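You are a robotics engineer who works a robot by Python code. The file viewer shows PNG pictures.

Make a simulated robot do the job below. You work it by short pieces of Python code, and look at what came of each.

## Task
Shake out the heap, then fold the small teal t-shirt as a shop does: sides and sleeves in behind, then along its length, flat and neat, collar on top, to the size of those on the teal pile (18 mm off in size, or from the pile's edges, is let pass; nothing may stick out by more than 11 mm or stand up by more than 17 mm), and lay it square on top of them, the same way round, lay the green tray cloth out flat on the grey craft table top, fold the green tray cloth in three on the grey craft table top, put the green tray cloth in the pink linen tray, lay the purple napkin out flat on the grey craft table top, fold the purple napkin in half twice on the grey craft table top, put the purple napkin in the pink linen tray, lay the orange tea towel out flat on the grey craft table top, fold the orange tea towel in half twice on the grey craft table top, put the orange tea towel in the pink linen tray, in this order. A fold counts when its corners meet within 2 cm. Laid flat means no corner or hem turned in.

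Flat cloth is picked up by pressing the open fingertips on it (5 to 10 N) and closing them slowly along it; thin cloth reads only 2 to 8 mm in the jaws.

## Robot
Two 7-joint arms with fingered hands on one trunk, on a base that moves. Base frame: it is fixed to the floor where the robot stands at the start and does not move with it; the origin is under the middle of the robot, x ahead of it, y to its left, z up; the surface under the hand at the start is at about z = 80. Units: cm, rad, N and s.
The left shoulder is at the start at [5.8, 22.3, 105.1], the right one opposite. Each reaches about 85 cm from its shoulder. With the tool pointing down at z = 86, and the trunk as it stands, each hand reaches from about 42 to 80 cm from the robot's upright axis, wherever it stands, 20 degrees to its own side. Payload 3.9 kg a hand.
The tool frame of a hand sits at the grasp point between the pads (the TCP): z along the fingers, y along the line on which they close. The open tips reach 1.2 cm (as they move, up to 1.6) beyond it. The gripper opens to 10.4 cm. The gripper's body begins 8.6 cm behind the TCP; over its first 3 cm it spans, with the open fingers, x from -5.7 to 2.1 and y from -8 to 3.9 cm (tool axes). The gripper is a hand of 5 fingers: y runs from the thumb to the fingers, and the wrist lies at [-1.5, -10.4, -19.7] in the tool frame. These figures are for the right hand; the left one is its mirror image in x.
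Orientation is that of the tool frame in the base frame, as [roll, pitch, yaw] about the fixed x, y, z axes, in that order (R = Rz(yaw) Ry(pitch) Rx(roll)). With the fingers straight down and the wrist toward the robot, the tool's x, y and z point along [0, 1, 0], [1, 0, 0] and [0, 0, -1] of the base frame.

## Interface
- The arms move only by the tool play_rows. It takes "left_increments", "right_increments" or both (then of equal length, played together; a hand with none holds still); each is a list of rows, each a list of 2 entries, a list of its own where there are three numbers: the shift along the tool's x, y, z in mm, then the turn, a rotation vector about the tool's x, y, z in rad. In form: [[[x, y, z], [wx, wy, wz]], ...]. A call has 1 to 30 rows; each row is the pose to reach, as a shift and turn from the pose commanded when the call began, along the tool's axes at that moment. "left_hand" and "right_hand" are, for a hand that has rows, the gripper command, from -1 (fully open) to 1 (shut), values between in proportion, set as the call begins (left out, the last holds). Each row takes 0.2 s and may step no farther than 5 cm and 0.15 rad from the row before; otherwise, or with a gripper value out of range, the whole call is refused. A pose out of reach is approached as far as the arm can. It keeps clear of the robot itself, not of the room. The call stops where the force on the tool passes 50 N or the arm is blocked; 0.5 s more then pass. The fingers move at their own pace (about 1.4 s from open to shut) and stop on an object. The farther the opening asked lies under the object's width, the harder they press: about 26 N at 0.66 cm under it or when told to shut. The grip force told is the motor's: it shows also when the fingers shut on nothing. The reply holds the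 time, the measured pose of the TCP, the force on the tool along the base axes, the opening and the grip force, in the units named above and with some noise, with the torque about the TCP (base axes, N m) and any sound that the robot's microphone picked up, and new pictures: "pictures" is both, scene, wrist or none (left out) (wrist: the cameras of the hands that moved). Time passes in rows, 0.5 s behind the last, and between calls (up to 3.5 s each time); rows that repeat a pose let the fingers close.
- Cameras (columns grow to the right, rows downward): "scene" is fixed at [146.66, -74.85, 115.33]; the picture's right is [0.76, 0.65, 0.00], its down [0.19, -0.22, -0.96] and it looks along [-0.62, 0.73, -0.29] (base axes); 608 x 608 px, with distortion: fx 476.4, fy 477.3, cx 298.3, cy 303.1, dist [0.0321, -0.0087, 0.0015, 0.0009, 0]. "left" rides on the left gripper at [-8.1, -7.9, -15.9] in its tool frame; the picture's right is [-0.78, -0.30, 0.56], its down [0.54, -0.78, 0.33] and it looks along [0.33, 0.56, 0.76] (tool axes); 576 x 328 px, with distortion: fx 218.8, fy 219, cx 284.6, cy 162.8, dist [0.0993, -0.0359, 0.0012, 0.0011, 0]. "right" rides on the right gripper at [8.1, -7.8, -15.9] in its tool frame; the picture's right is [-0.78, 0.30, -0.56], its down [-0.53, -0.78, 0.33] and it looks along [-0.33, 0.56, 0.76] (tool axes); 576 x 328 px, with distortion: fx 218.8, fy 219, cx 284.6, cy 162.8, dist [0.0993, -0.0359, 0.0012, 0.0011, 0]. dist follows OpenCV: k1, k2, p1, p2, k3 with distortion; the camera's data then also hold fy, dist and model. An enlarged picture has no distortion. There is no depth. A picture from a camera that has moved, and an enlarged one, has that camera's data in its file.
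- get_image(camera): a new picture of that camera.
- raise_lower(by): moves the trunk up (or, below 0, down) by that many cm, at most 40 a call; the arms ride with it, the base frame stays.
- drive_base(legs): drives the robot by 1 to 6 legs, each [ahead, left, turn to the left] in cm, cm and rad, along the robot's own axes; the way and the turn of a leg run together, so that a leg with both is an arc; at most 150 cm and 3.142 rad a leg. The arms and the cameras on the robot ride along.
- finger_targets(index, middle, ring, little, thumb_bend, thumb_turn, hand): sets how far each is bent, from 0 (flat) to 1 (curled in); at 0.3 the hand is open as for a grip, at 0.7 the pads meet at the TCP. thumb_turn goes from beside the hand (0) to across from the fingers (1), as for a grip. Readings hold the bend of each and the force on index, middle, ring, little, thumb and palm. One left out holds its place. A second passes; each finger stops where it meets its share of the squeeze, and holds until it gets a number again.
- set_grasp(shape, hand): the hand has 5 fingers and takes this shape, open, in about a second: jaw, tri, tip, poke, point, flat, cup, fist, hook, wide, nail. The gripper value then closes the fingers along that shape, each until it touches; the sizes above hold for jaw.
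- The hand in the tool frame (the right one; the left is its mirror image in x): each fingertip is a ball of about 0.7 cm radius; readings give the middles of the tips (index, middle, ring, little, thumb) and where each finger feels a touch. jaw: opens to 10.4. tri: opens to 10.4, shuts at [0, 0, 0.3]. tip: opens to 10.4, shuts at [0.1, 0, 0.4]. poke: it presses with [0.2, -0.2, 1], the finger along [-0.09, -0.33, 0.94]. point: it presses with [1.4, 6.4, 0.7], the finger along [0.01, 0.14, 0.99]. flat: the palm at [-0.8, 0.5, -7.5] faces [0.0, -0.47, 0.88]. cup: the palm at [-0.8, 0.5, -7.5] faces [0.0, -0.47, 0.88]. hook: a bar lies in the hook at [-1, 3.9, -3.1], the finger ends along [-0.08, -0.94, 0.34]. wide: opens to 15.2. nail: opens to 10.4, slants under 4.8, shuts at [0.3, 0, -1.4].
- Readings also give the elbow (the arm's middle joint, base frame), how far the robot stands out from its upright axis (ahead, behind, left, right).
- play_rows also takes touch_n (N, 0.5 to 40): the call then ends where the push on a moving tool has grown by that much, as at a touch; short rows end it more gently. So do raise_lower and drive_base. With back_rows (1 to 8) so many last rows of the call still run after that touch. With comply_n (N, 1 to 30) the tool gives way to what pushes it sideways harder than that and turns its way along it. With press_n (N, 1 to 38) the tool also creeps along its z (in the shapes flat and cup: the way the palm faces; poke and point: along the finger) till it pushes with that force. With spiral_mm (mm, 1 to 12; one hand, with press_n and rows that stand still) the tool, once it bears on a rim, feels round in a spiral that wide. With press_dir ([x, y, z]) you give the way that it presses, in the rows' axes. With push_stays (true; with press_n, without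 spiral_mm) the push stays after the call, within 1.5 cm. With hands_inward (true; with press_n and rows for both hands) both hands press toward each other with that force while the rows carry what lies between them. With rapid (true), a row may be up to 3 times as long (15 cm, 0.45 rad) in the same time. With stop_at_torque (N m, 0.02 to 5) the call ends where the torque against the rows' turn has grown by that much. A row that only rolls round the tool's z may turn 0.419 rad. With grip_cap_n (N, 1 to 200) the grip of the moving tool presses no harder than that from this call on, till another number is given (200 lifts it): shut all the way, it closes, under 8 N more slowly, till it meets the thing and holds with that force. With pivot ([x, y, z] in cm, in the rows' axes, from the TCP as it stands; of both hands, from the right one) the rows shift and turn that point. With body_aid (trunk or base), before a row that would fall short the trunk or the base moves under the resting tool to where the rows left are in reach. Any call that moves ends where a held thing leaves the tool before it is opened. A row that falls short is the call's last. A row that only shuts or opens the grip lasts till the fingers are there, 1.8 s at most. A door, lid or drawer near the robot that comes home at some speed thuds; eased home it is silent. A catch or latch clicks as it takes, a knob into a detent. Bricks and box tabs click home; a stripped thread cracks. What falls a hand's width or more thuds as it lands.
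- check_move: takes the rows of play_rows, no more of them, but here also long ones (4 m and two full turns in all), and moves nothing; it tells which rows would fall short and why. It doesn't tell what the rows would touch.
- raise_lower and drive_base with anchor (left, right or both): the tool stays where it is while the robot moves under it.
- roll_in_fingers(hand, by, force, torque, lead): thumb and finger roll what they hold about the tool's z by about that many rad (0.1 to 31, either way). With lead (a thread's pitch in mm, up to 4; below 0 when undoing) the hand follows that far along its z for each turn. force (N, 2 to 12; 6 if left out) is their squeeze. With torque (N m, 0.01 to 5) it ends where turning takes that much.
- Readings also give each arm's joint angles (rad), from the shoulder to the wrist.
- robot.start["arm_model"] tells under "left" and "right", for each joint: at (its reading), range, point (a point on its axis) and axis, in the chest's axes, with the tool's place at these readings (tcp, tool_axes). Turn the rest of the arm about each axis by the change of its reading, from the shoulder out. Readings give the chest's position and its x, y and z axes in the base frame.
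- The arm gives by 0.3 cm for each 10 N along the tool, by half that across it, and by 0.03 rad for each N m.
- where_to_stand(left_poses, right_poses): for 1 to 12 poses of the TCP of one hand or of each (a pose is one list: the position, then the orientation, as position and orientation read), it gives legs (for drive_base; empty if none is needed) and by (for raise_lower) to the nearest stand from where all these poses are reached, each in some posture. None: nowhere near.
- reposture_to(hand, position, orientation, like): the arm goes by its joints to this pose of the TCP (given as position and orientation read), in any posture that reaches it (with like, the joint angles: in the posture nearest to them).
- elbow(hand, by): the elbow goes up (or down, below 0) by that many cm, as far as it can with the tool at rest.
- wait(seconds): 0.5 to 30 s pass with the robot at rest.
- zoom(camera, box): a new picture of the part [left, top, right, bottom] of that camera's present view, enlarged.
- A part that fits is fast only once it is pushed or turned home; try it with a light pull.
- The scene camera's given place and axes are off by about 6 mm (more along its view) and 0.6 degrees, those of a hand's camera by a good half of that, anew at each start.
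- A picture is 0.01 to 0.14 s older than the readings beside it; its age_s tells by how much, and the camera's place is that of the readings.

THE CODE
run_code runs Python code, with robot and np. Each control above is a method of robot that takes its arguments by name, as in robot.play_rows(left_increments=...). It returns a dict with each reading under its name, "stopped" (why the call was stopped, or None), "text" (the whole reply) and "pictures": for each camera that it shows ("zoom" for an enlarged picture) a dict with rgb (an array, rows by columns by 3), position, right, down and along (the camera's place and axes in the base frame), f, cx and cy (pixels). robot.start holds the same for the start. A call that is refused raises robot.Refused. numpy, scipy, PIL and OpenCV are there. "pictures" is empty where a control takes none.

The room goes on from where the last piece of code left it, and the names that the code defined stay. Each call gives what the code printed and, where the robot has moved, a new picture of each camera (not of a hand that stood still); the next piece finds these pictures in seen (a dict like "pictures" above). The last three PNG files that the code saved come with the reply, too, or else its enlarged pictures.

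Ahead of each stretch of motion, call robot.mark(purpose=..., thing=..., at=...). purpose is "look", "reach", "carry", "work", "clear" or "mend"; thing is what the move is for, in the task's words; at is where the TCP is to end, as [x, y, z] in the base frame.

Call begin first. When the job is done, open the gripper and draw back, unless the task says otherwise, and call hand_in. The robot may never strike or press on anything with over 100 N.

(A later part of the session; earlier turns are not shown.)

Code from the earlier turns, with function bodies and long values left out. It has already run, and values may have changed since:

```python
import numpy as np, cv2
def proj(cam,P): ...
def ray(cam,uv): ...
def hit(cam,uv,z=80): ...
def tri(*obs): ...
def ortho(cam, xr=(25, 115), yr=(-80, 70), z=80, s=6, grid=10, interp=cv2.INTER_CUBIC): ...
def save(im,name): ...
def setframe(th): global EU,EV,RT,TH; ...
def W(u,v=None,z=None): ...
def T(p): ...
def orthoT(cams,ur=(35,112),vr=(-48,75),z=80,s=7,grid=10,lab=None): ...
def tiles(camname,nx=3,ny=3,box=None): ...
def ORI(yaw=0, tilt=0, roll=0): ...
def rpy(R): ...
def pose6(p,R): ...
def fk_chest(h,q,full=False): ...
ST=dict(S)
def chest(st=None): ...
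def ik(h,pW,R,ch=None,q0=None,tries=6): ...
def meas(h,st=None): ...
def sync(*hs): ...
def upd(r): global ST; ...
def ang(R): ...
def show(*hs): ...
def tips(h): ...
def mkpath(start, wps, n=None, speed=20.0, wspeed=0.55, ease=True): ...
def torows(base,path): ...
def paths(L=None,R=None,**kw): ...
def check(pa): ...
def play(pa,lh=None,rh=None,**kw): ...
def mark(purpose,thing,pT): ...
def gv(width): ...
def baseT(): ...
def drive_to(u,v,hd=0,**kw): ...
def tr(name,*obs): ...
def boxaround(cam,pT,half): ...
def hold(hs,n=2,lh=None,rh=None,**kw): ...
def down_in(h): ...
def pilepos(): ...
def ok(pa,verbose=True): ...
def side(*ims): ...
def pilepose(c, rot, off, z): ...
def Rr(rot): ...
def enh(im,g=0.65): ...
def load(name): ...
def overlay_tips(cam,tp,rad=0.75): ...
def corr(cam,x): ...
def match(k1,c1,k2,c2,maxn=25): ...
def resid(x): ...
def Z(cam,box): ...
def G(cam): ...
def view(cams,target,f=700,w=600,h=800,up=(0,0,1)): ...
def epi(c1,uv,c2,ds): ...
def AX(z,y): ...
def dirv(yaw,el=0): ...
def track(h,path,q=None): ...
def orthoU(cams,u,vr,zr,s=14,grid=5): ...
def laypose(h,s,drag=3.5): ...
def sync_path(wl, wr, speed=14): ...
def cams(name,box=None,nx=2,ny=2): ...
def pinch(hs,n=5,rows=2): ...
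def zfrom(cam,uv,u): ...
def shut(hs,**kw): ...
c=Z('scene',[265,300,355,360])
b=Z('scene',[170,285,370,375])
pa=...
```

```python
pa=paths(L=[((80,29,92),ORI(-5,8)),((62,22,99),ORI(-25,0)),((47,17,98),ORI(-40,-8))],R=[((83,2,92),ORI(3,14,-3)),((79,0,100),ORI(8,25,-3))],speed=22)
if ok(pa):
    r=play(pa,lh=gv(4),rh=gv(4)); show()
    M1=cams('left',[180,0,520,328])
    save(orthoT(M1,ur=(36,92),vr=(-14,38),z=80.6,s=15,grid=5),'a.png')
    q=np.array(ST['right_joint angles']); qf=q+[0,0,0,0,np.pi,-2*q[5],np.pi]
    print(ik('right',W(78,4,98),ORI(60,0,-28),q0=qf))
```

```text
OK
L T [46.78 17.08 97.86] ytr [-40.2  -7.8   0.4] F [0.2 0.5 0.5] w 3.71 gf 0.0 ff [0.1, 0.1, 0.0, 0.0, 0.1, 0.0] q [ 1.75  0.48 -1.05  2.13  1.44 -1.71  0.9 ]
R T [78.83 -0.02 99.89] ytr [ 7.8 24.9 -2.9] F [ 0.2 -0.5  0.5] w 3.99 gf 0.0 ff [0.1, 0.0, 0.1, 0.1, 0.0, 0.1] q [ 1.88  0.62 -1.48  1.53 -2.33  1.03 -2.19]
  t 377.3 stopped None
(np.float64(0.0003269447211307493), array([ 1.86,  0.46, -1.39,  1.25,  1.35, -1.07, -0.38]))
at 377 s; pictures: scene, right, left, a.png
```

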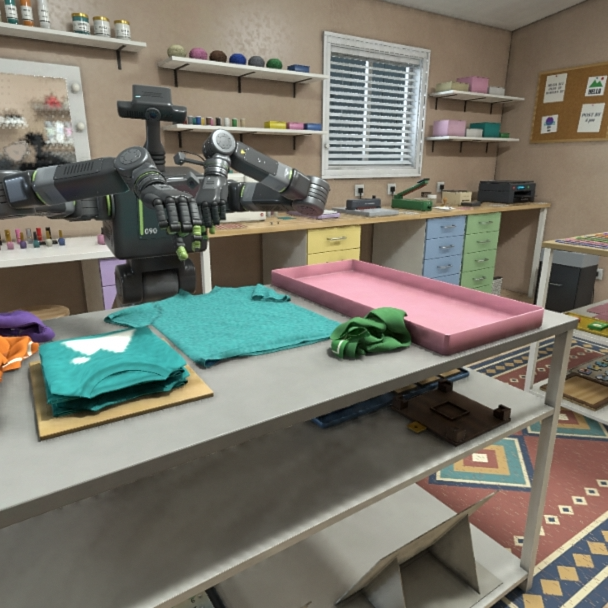

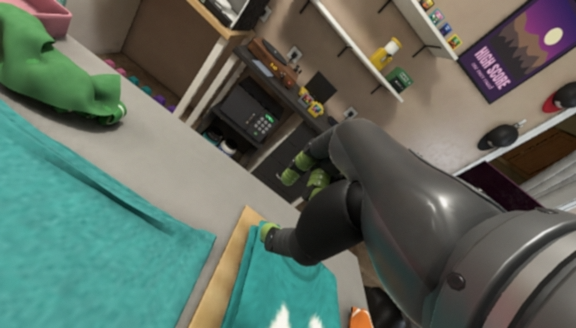

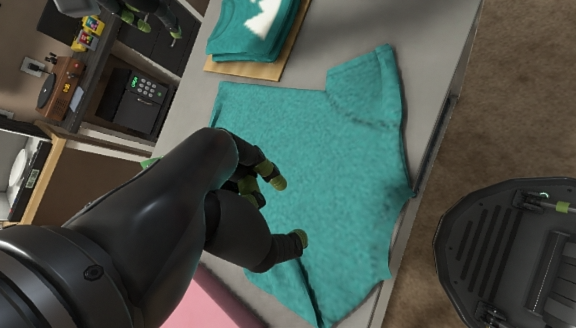

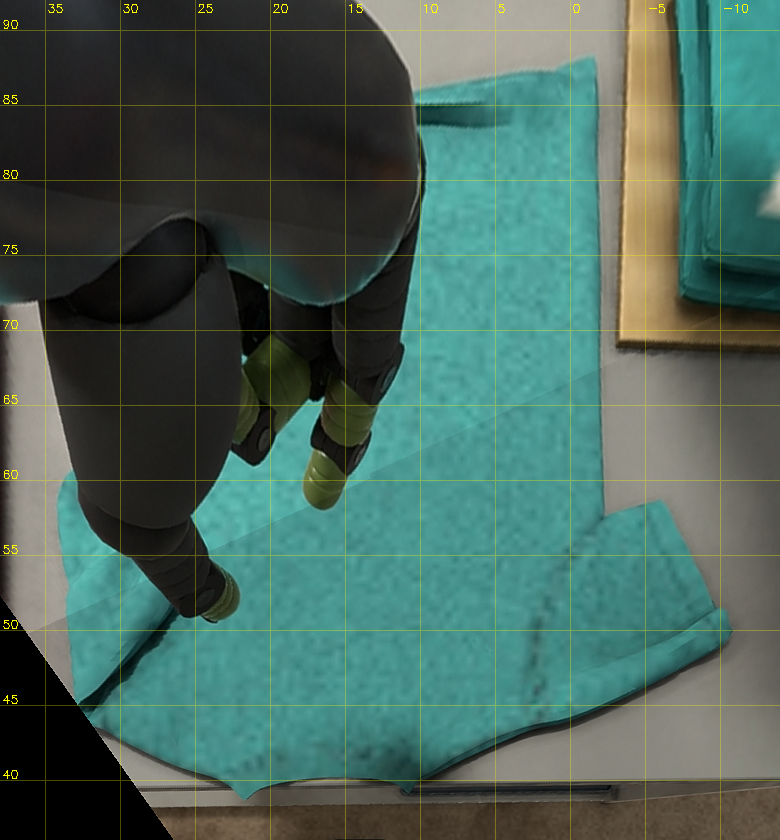

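```python
M1r=cams('right',[0,90,260,328])
def repost(h,pT,R,like):
    p6=pose6(pT,R); r=upd(robot.reposture_to(hand=h,position=p6[:3],orientation=p6[3:],like=[float(x) for x in like])); sync(h); show(h); return r
mark('reach','teal t-shirt',(83,32,82))
r=repost('right',(78,4,98),ORI(60,0,-28),[1.86,0.46,-1.39,1.25,1.35,-1.07,-0.38])
r=drive_to(8,29); show()
M2=cams('left',[180,0,520,328]); M3=cams('right',[0,0,330,328])
save(side(orthoT(M2,ur=(36,92),vr=(-4,40),z=80.6,s=13,grid=5),orthoT(M3,ur=(36,92),vr=(-4,40),z=80.6,s=13,grid=5)),'a.png')
```

```text
R T [78.24  3.93 97.93] ytr [ 59.8   0.2 -28. ] F [-0.4 -0.8 -0.6] w 4.04 gf 0.0 ff [0.0, 0.1, 0.1, 0.0, 0.1, 0.0] q [ 1.82  0.45 -1.31  1.25  1.3  -1.12 -0.39]
  t 382.4 stopped None
base [ 7.84 28.91 -0.17] None
L T [46.75 31.7  97.84] ytr [-40.1  -7.9   0.2] F [ 0.5 -0.5 -0.2] w 3.71 gf 0.1 ff [0.0, 0.0, 0.0, 0.0, 0.0, 0.0] q [ 1.75  0.48 -1.05  2.14  1.43 -1.71  0.9 ]
R T [78.1  18.69 97.9 ] ytr [ 60.    0.  -28.1] F [-0.3 -0.5 -0.3] w 4.04 gf 0.1 ff [0.1, 0.0, 0.1, 0.0, 0.0, 0.0] q [ 1.82  0.45 -1.31  1.25  1.29 -1.11 -0.39]
  t 384.2 stopped None
at 384 s; pictures: scene, right, left, a.png
```

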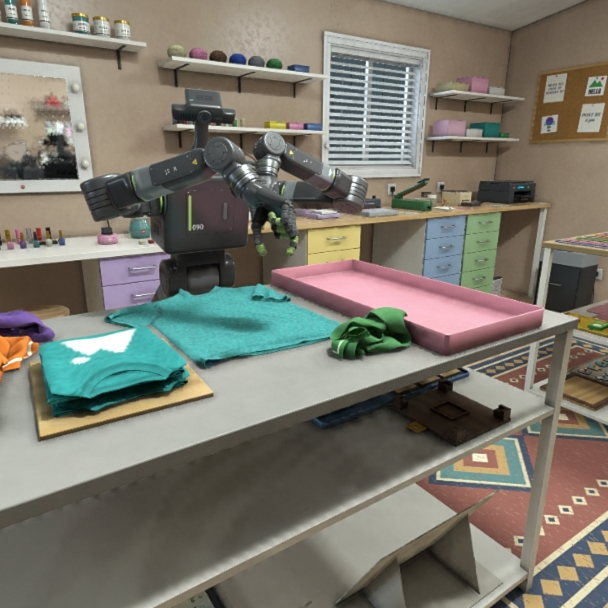

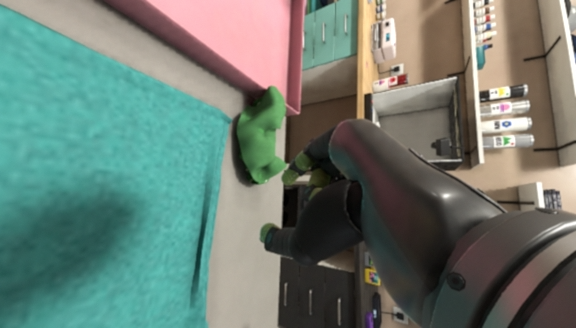

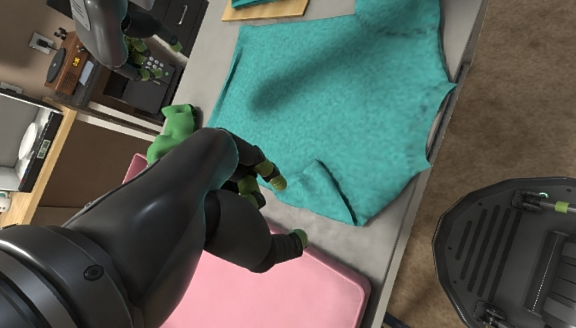

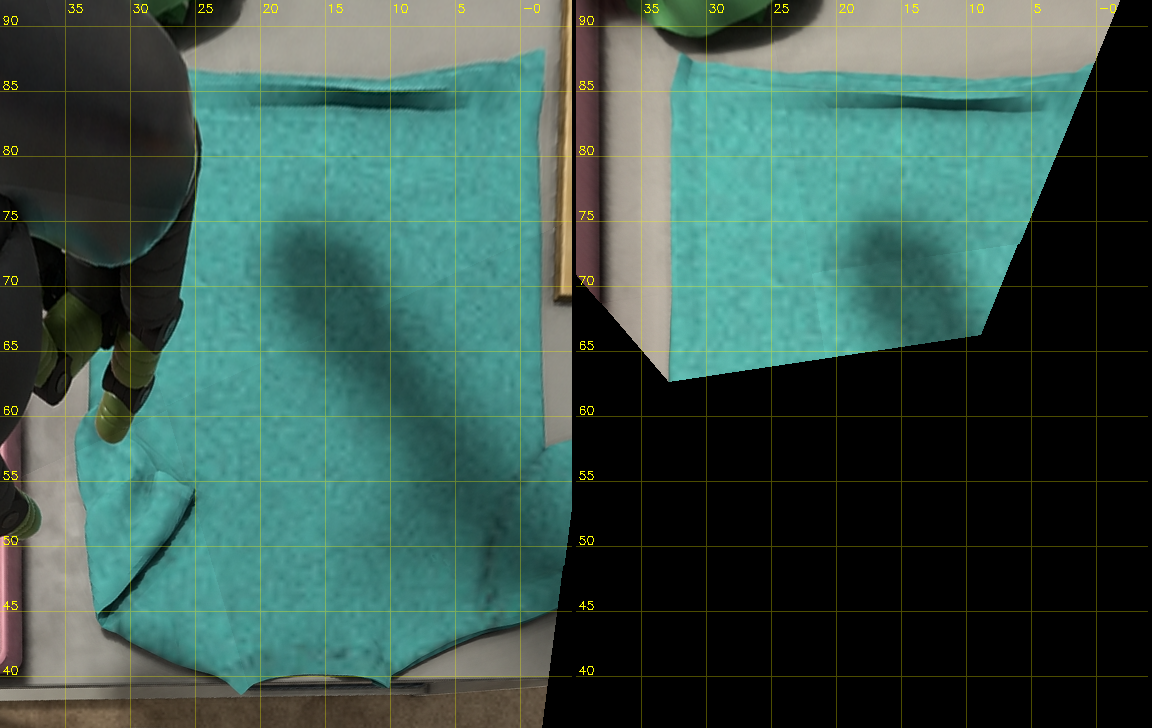

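```python
l2=Z('left',[265,150,375,235]); b3=Z('scene',[243,277,297,311])
save(enh(l2['rgb'],.8),'a.png'); save(enh(b3['rgb'],.8),'b.png'); save(orthoT([l2],ur=(42,62),vr=(22,37),z=81.5,s=40,grid=1),'c.png')
```

```text
at 384 s; pictures: a.png, b.png, c.png
```

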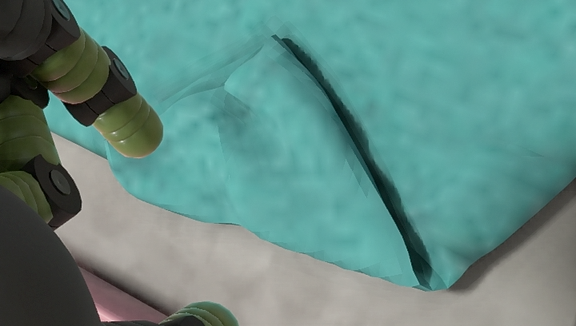

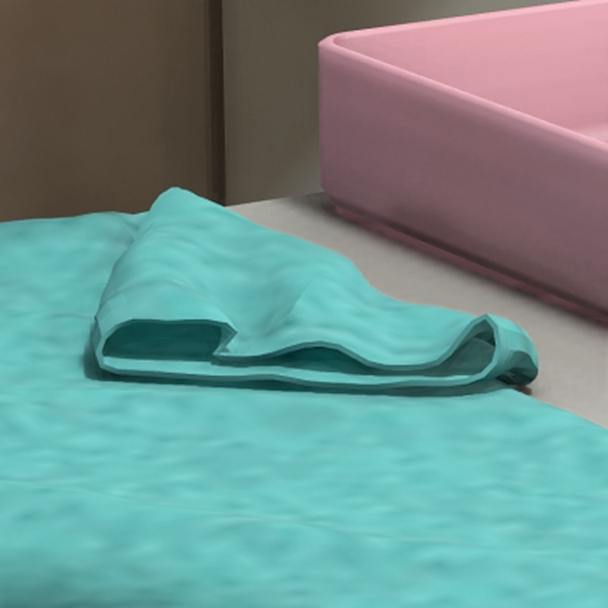

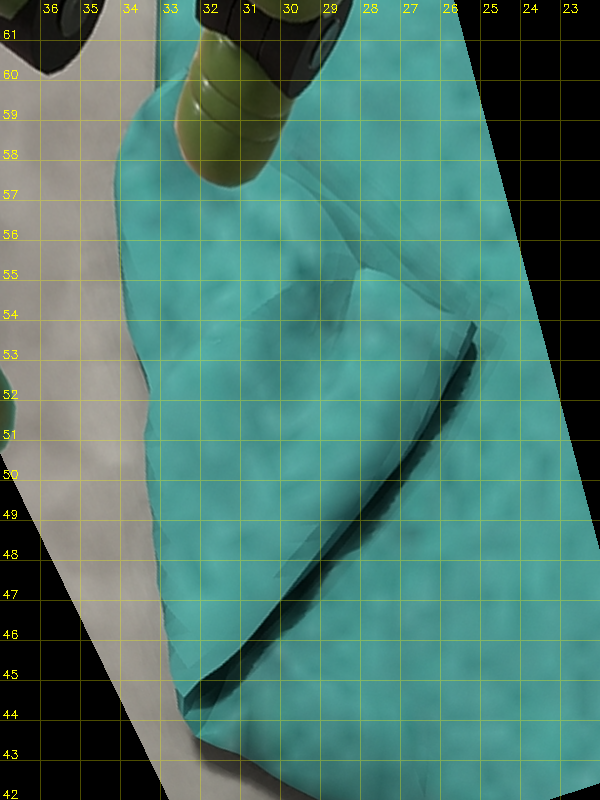

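```python
RL_=ORI(-90,0,0); RR_=ORI(82,0,-35)
gL=np.array([52.9,26.3,82.05]); gR=np.array([83.6,31.8,81.6])
wl=[((50,28,91),ORI(-70,-3)),(gL+[0,0.3,3],RL_)]; wr=[((81.5,28,90),ORI(75,0,-33)),(gR+[0,-0.5,3.5],RR_)]
pa=sync_path(wl,wr,speed=16)
full=sync_path(wl+[(gL,RL_),((52,26,92),RL_),((50.5,17,90),RL_),((50.5,9.5,82.3),RL_)],wr+[(gR,RR_),((83.6,28,85),RR_),((83.6,23,85),RR_),((83.6,19.8,82.2),RR_)],speed=16)
if ok(full) and ok(pa):
    r=play(pa); show(); print(T(ST['left_elbow']),T(ST['right_elbow']))
    l2=Z('left',[220,130,380,290]); r2=Z('right',[160,120,340,290])
    save(side(orthoT([G('left'),l2],ur=(44,60),vr=(19,35),z=81.5,s=32,grid=1),orthoT([G('right'),r2],ur=(74,90),vr=(24,40),z=80.5,s=32,grid=1)),'a.png')
```

```text
OK
OK
L T [52.93 26.6  85.17] ytr [-90.2   0.3  -0.1] F [-0.7  0.1  0.7] w 3.71 gf 0.0 ff [0.0, 0.0, 0.1, 0.0, 0.1, 0.1] q [ 1.39  0.43 -1.11  1.78  1.51 -1.31 -0.33]
R T [83.5  31.09 85.08] ytr [ 81.6  -0.1 -34.8] F [-0.6 -0.1 -1. ] w 4.04 gf 0.0 ff [0.0, 0.0, 0.0, 0.0, 0.0, 0.1] q [ 1.59  0.09 -1.26  0.77  1.39 -0.82 -1.04]
  t 387.2 stopped None
[42.83 63.43 95.07] [ 46.63   5.59 100.25]
at 387 s; pictures: scene, right, left, a.png
```

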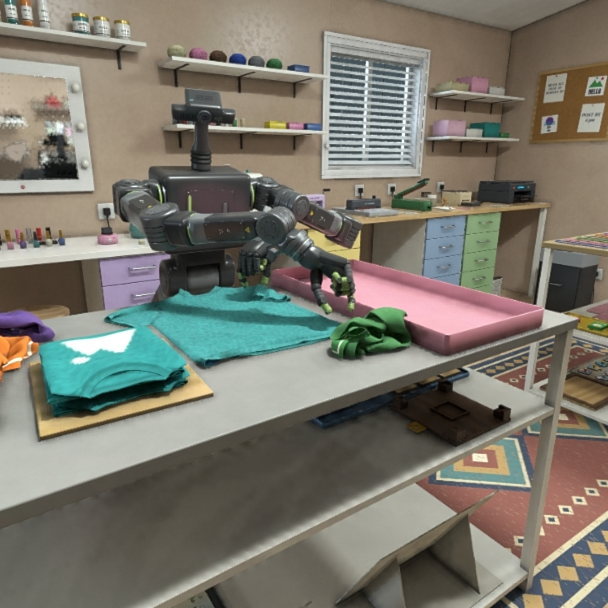

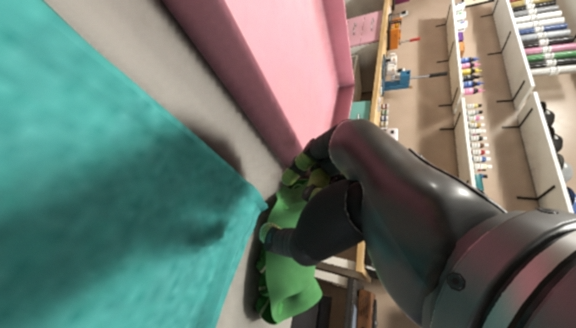

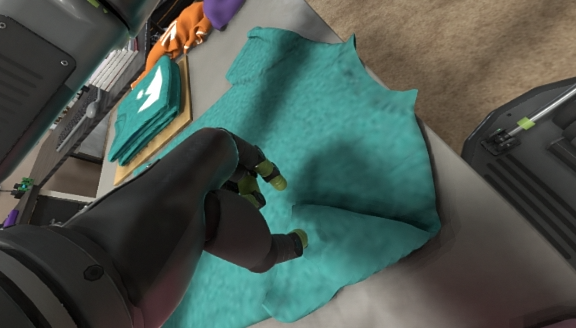

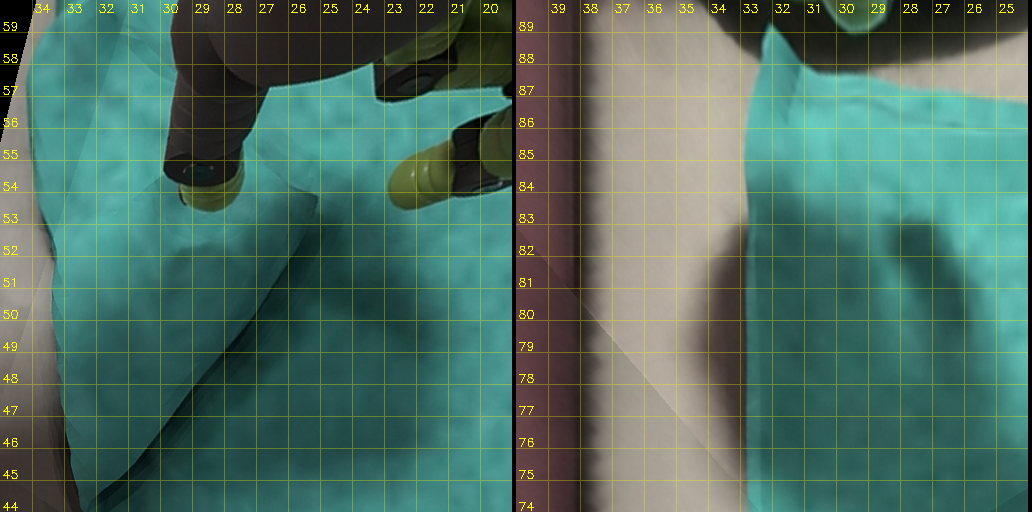

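```python
show()
sc=G('scene'); save(sc['rgb'],'a.png')
save(np.vstack([G('left')['rgb'],G('right')['rgb']]),'b.png')
print(gL,gR)
```

```text
L T [52.93 26.6  85.17] ytr [-90.2   0.3  -0.1] F [-0.7  0.1  0.7] w 3.71 gf 0.0 ff [0.0, 0.0, 0.1, 0.0, 0.1, 0.1] q [ 1.39  0.43 -1.11  1.78  1.51 -1.31 -0.33]
R T [83.5  31.09 85.08] ytr [ 81.6  -0.1 -34.8] F [-0.6 -0.1 -1. ] w 4.04 gf 0.0 ff [0.0, 0.0, 0.0, 0.0, 0.0, 0.1] q [ 1.59  0.09 -1.26  0.77  1.39 -0.82 -1.04]
  t 387.2 stopped None
[52.9  26.3  82.05] [83.6 31.8 81.6]
at 387 s; pictures: a.png, b.png
```

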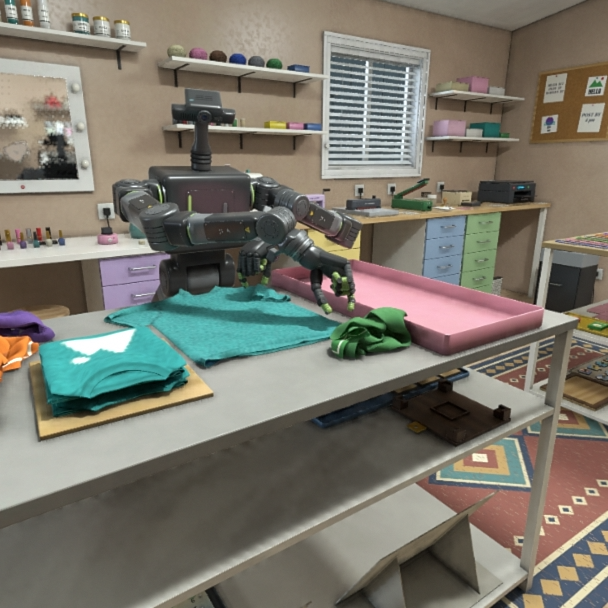

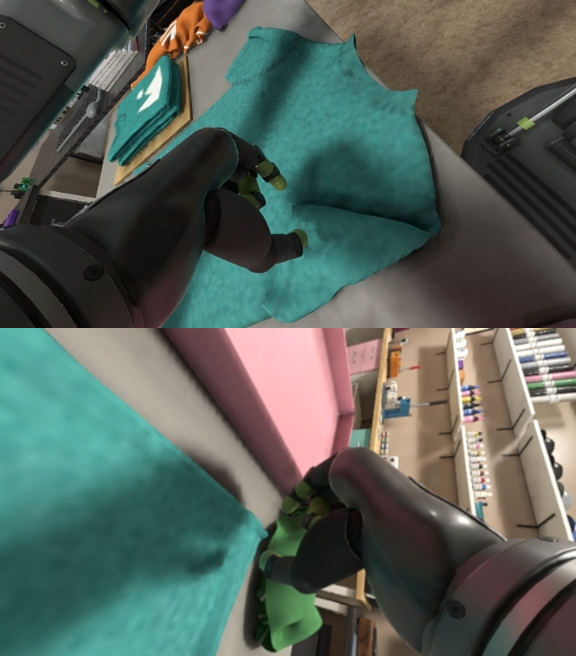

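```python
mark('reach','small teal t-shirt, left side and sleeve',gL)
pa=paths(L=[(gL,RL_)],R=[(gR,RR_)],speed=8)
play(pa); show()
def pinch2(hs,n=5,rows=2,dirs=None):
    kw={}
    if dirs is not None: kw['press_dir']=dirs
    for i in range(4):
        r=hold(hs,rows,press_n=n,**kw)
        if all(ST[h+'_wrist_force'][2]>n*0.45 for h in hs): break
    show(*hs)
    r=hold(hs,1,lh=1 if 'left' in hs else None,rh=1 if 'right' in hs else None,press_n=n,**kw)
    for i in range(3):
        if all(ST[h+'_gripper_force']>10 for h in hs): break
        r=hold(hs,1)
    show(*hs); return r
print(tips('left')); print(tips('right'))
save(np.vstack([G('left')['rgb'],G('right')['rgb']]),'b.png')
```

```text
L T [52.81 26.24 82.19] ytr [-90.2   0.3  -0.1] F [-0.1 -0.1 -0.6] w 3.71 gf 0.0 ff [0.1, 0.1, 0.1, 0.1, 0.0, 0.0] q [ 1.34  0.43 -1.14  1.78  1.47 -1.27 -0.35]
R T [83.52 31.6  81.74] ytr [ 81.6  -0.1 -34.8] F [-0.5  0.3 -0.3] w 4.04 gf 0.1 ff [0.1, 0.0, 0.1, 0.0, 0.1, 0.0] q [ 1.55  0.06 -1.3   0.73  1.41 -0.75 -1.07]
  t 388.2 stopped None
[[52.74 23.48 81.78]
 [53.63 26.66 86.85]
 [55.3  26.94 87.76]
 [56.4  27.14 88.34]
 [52.82 29.04 81.92]]
[[84.2  34.21 81.4 ]
 [81.44 31.51 86.1 ]
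 [82.44 31.09 87.7 ]
 [82.89 30.87 88.91]
 [83.29 28.81 81.51]]
at 388 s; pictures: scene, right, left, b.png
```

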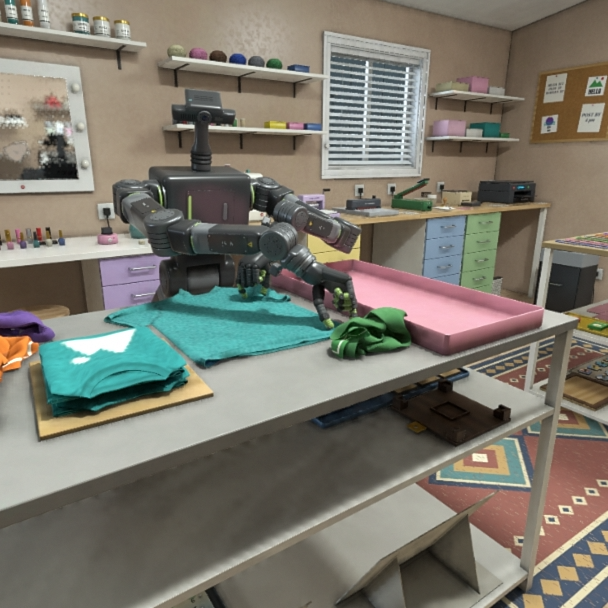

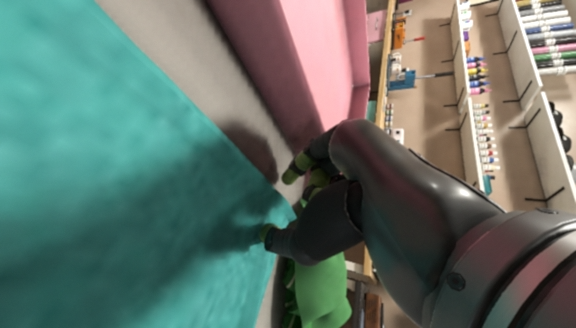

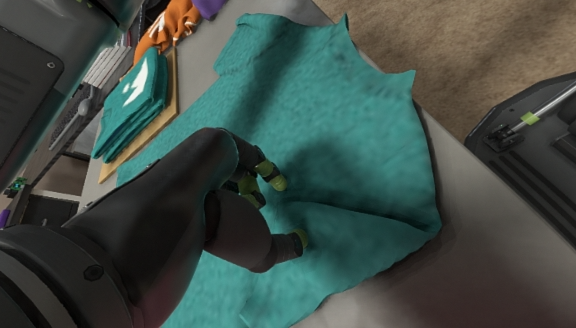

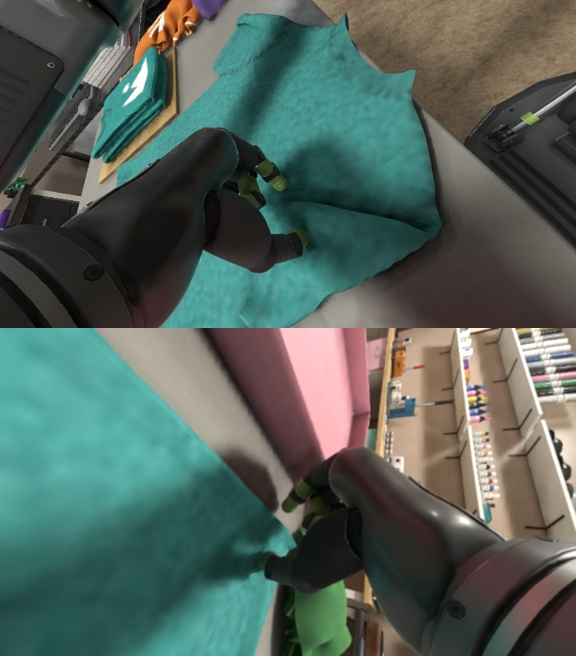

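```python
pinch2(['right'],dirs=down_in('right'))
shut(['left'])
save(np.vstack([G('left')['rgb'],G('right')['rgb']]),'b.png')
```

```text
R T [83.44 31.74 81.13] ytr [ 81.6  -0.1 -35. ] F [-1.1 -0.2  5.3] w 3.95 gf 0.1 ff [1.7, 0.0, 0.0, 0.1, 1.1, 0.1] q [ 1.54  0.06 -1.3   0.72  1.41 -0.74 -1.08]
  t 390.0 stopped None
R T [83.51 31.67 81.3 ] ytr [ 81.6   0.1 -35. ] F [-1.6 -0.3  5.7] w 0.0 gf 22.9 ff [1.1, 0.0, 0.0, 0.0, 0.0, 0.0] q [ 1.54  0.06 -1.3   0.72  1.41 -0.74 -1.08]
  t 392.2 stopped None
L T [52.8  26.26 82.2 ] ytr [-90.2   0.3   0.1] F [-0.4 -0.6 -0.1] w 0.0 gf 26.5 ff [0.0, 0.0, 0.1, 0.1, 0.0, 0.0] q [ 1.34  0.43 -1.14  1.78  1.47 -1.27 -0.36]
  t 394.4 stopped None
at 395 s; pictures: scene, right, left, b.png
```

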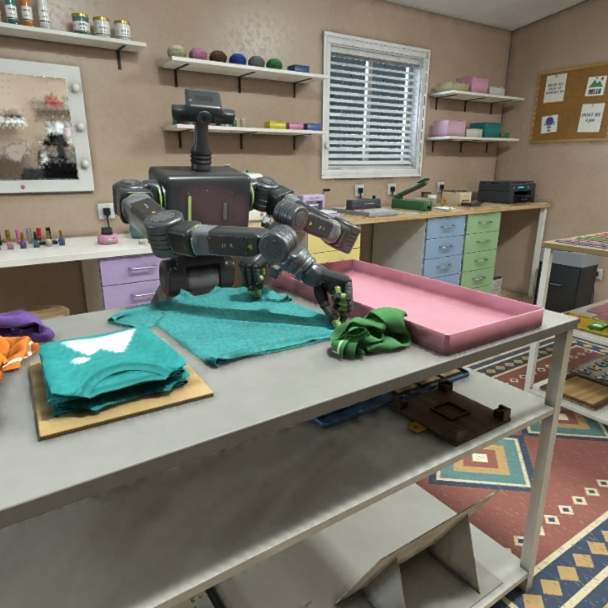

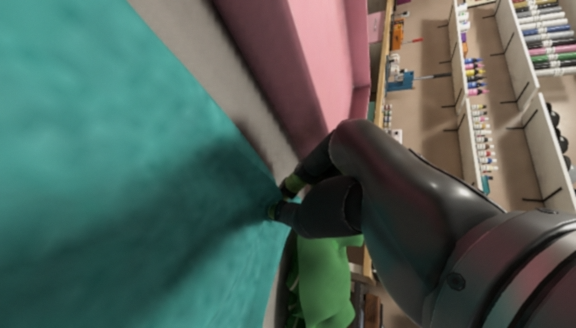

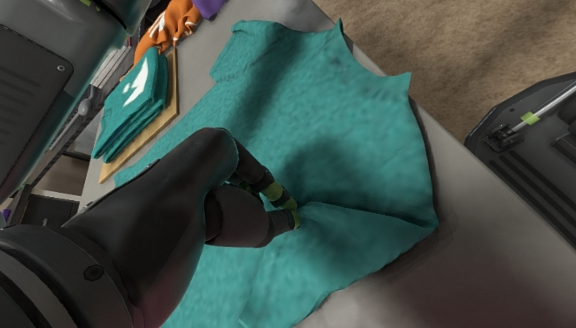

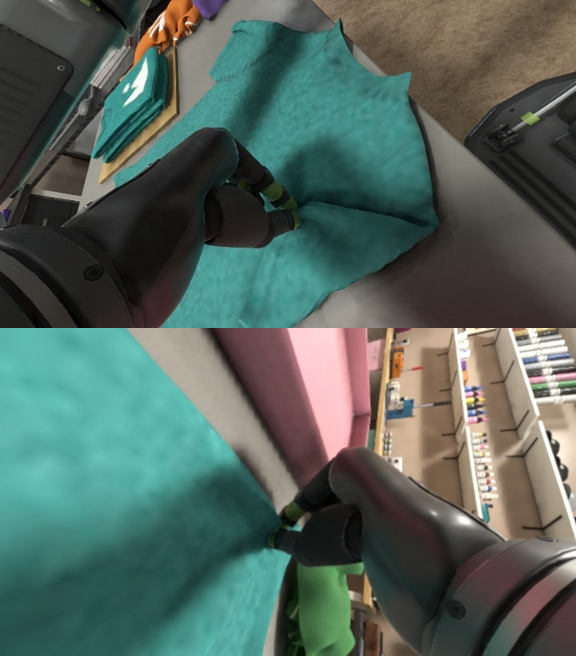

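```python
mark('work','small teal t-shirt, fold left side in',[50.5,9.5,82.3])
pa=sync_path([([52,26,92],RL_)],[([83.6,28.5,85],RR_)],speed=9)
if ok(pa): play(pa)
show()
cl=cams('left'); cr=cams('right'); cs=cams('scene',[90,230,400,400],2,1)
save(np.vstack([cl[0]['rgb'],cr[0]['rgb']]),'b.png')
save(Z('scene',[150,230,380,380])['rgb'],'a.png')
save(side(orthoT(cl,(34,95),(-15,45),80.4,s=9,grid=5),orthoT(cr,(34,95),(-15,45),80.4,s=9,grid=5)),'c.png')
```

```text
OK
L T [52.04 25.86 92.03] ytr [-90.2   0.3   0.1] F [ 0.1  0.2 -0.2] w 0.0 gf 25.8 ff [0.0, 0.0, 0.0, 0.0, 0.0, 0.0] q [ 1.52  0.39 -1.05  1.79  1.6  -1.4  -0.24]
R T [83.7  28.35 84.77] ytr [ 82.2  -0.  -34.7] F [0.  0.2 0. ] w 0.0 gf 12.1 ff [0.0, 0.1, 0.0, 0.1, 0.1, 0.0] q [ 1.58  0.15 -1.26  0.81  1.44 -0.82 -1.09]
  t 396.5 stopped None
at 398 s; pictures: scene, right, left, b.png, a.png, c.png
```

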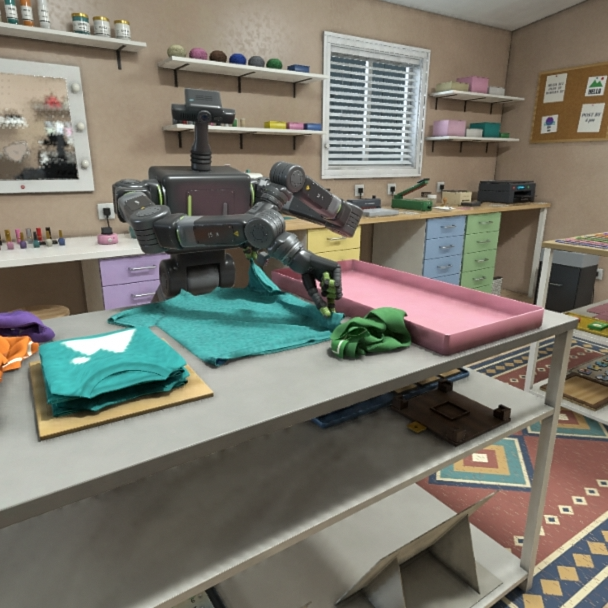

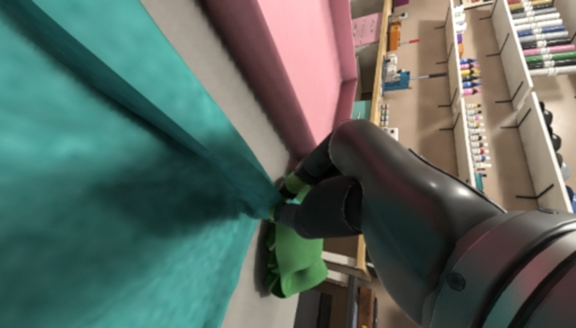

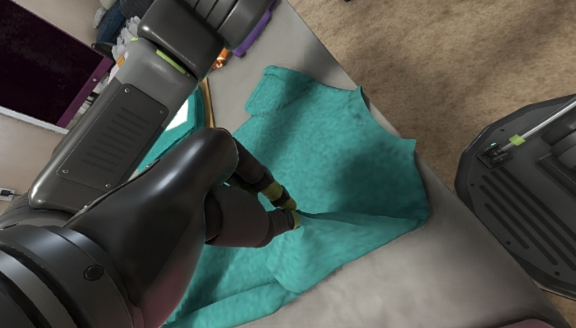

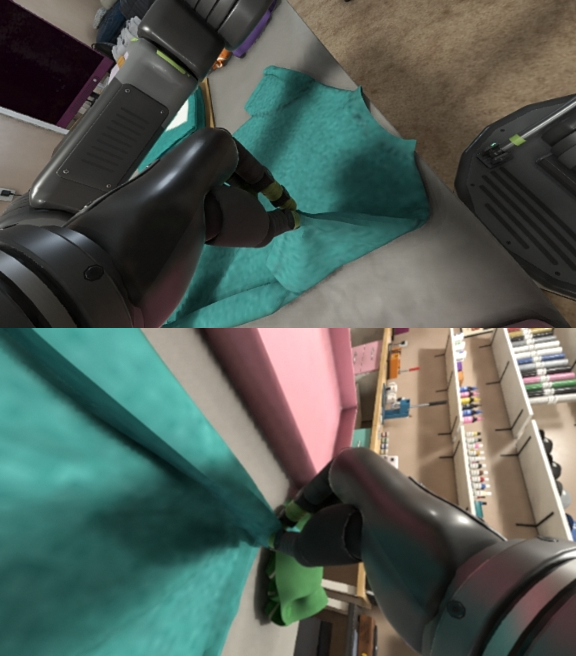

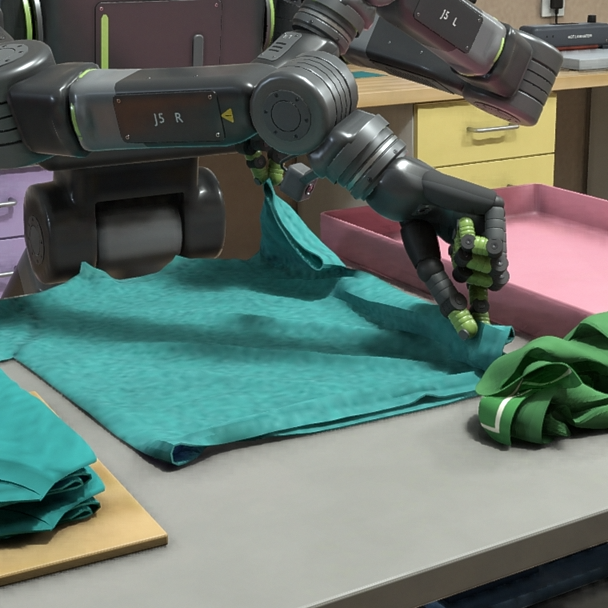

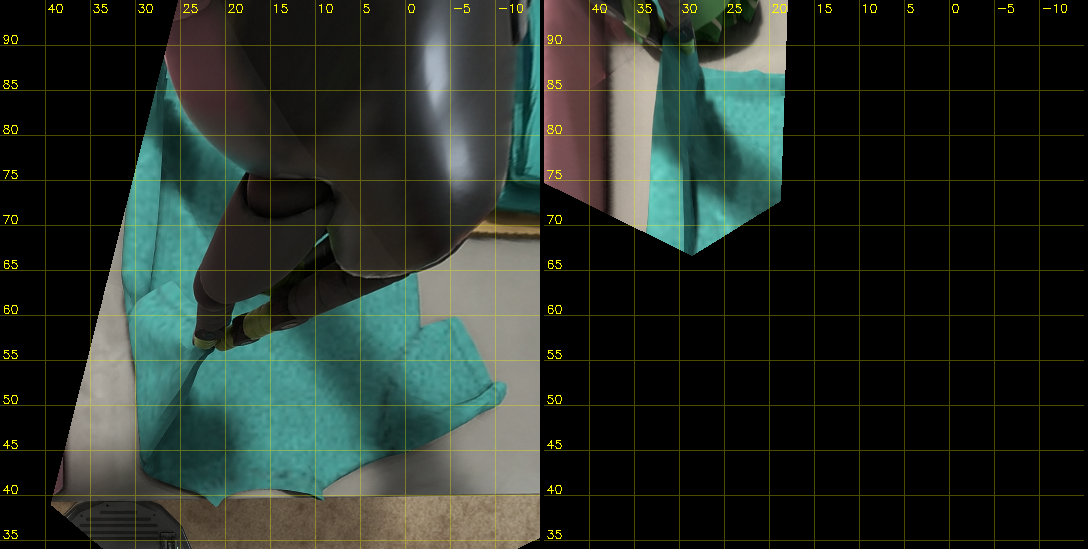

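```python
save(Z('scene',[290,290,360,360])['rgb'],'a.png')
save(Z('right',[200,150,330,290])['rgb'],'b.png')
```

```text
at 403 s; pictures: a.png, b.png
```

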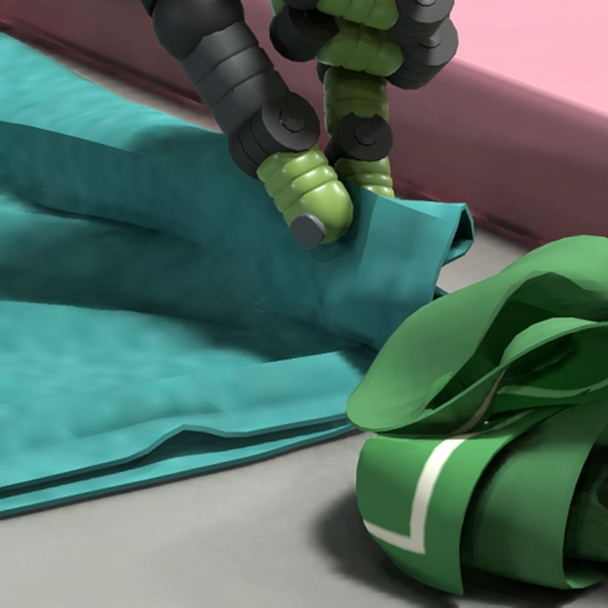

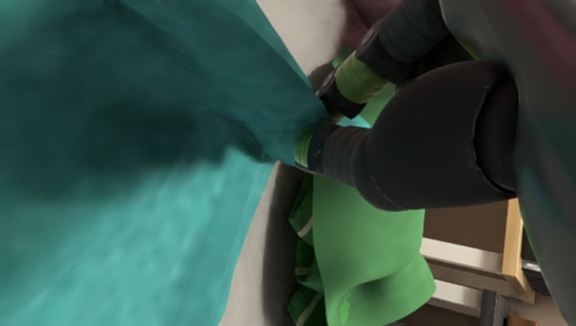

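```python
pa=sync_path([([51,19,91],RL_),([50.5,12.5,86],RL_)],[([83.6,23,86],RR_),([83.6,19,84],RR_)],speed=9)
if ok(pa): play(pa)
show()
cl=cams('left'); cr=cams('right')
save(np.vstack([cl[0]['rgb'],cr[0]['rgb']]),'b.png')
save(Z('scene',[150,230,380,380])['rgb'],'a.png')
save(side(orthoT(cl,(34,95),(-15,45),80.4,s=9,grid=5),orthoT(cr,(34,95),(-15,45),80.4,s=9,grid=5)),'c.png')
```

```text
OK
L T [50.46 12.43 86.14] ytr [-90.2   0.2  -0.1] F [ 0.8 -0.3 -0.5] w 0.0 gf 26.1 ff [0.1, 0.0, 0.0, 0.0, 0.1, 0.0] q [ 1.49  0.06 -1.23  1.58  1.39 -1.25 -0.14]
R T [83.63 18.97 83.79] ytr [ 82.2   0.1 -34.7] F [-0.5  0.  -0.9] w 0.0 gf 11.7 ff [0.0, 0.1, 0.0, 0.0, 0.0, 0.0] q [ 1.53  0.35 -1.22  0.91  1.52 -0.85 -1.24]
  t 409.5 stopped None
at 410 s; pictures: scene, right, left, b.png, a.png, c.png
```

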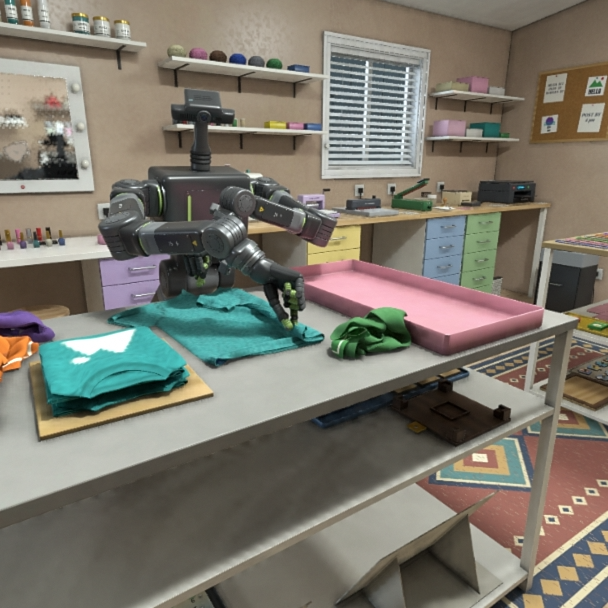

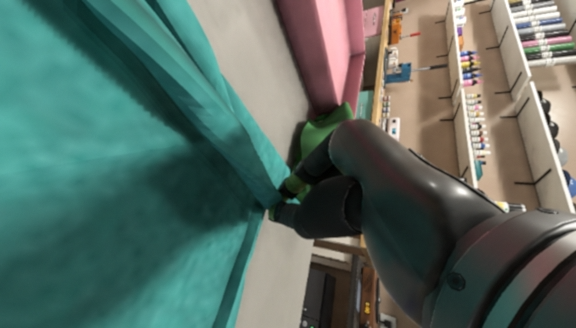

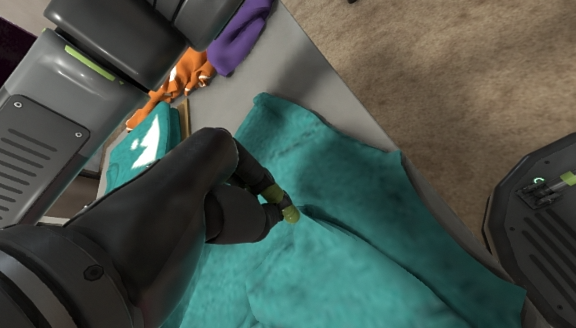

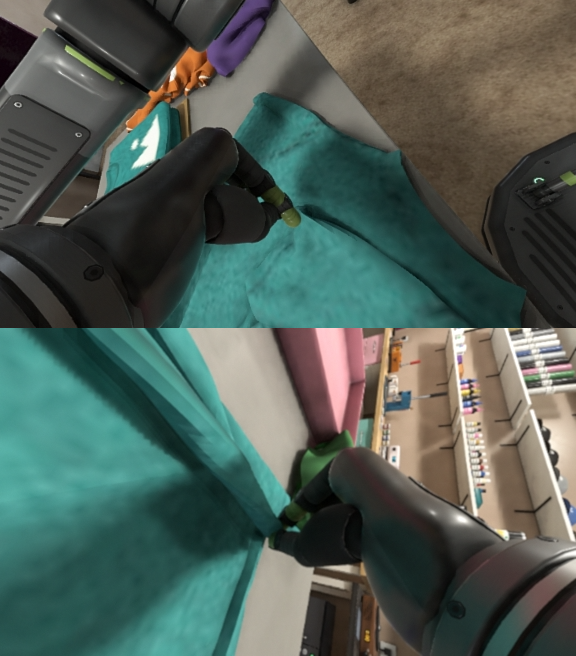

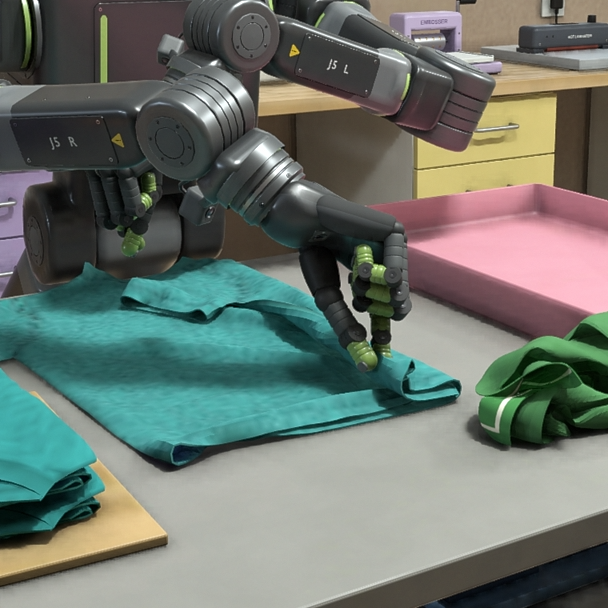

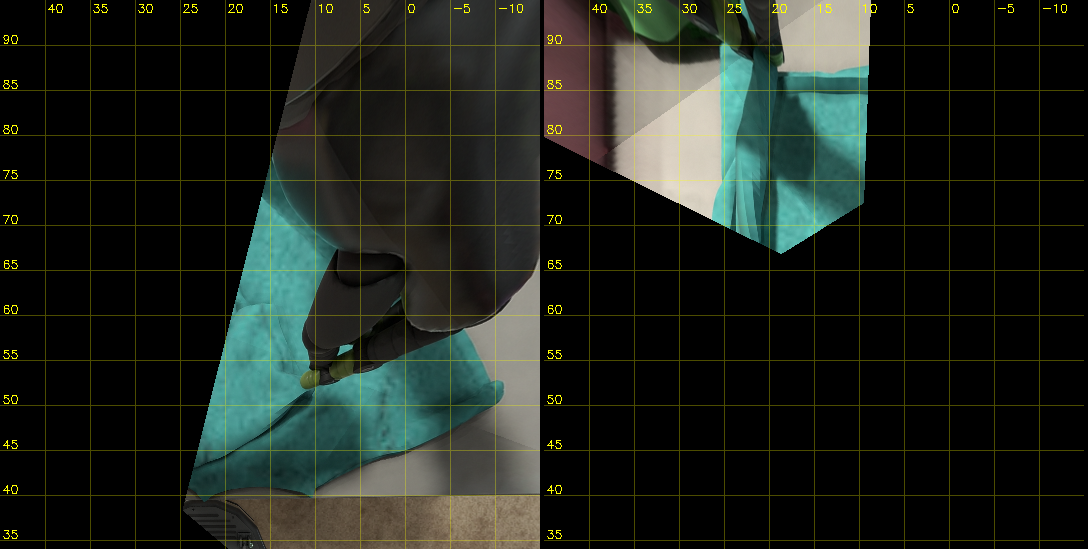

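```python
cs=tiles('scene',3,1,[95,270,345,380])
save(side(orthoT(cs,(34,95),(-15,45),80.6,s=9,grid=5),orthoT(cs,(34,95),(-15,45),81.4,s=9,grid=5)),'c.png')
save(Z('scene',[255,300,335,380])['rgb'],'a.png')
save(Z('scene',[185,260,285,360])['rgb'],'b.png')
```

```text
at 410 s; pictures: c.png, a.png, b.png
```

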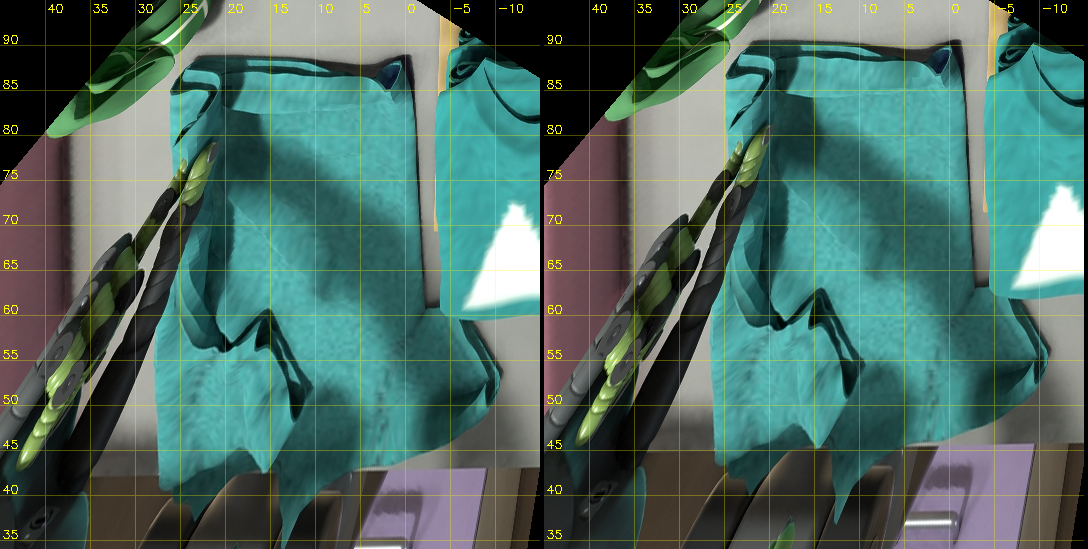

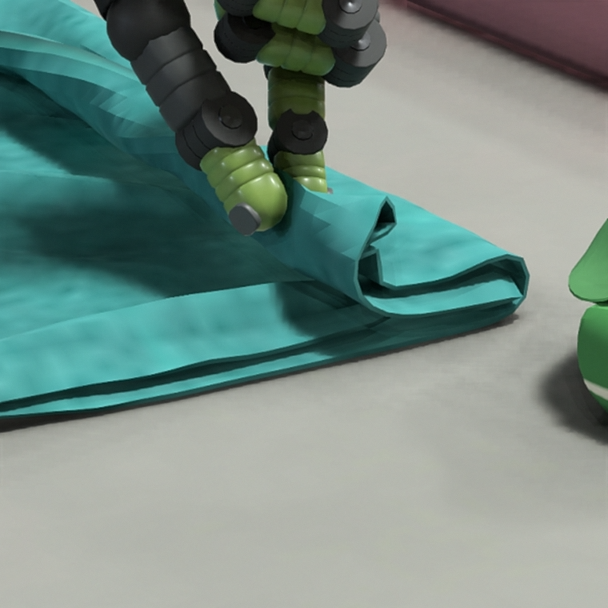

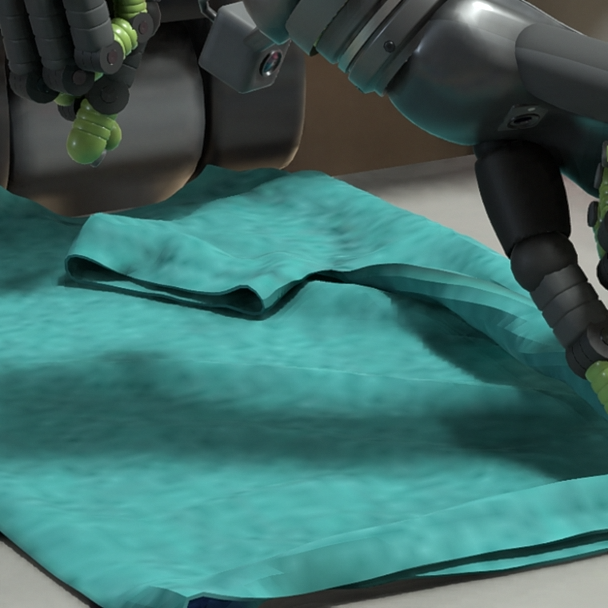

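```python
pa=paths(R=[([83.6,17.5,83.0],RR_),([83.6,16.3,82.4],RR_)],speed=5)
if ok(pa): play(pa)
show('right')
cr=cams('right')
save(Z('scene',[255,300,335,380])['rgb'],'a.png')
cs=tiles('scene',3,1,[95,270,345,380])
save(side(orthoT(cs,(34,95),(-15,45),81.2,s=9,grid=5),orthoT(cr,(34,95),(-15,45),81.0,s=9,grid=5)),'c.png')
```

```text
OK
R T [83.6  16.23 82.16] ytr [ 82.2   0.1 -34.7] F [-0.8  0.1 -0.2] w 0.0 gf 11.5 ff [0.0, 0.0, 0.0, 0.0, 0.0, 0.0] q [ 1.49  0.39 -1.19  0.91  1.55 -0.84 -1.31]
  t 411.1 stopped None
at 412 s; pictures: scene, right, a.png, c.png
```

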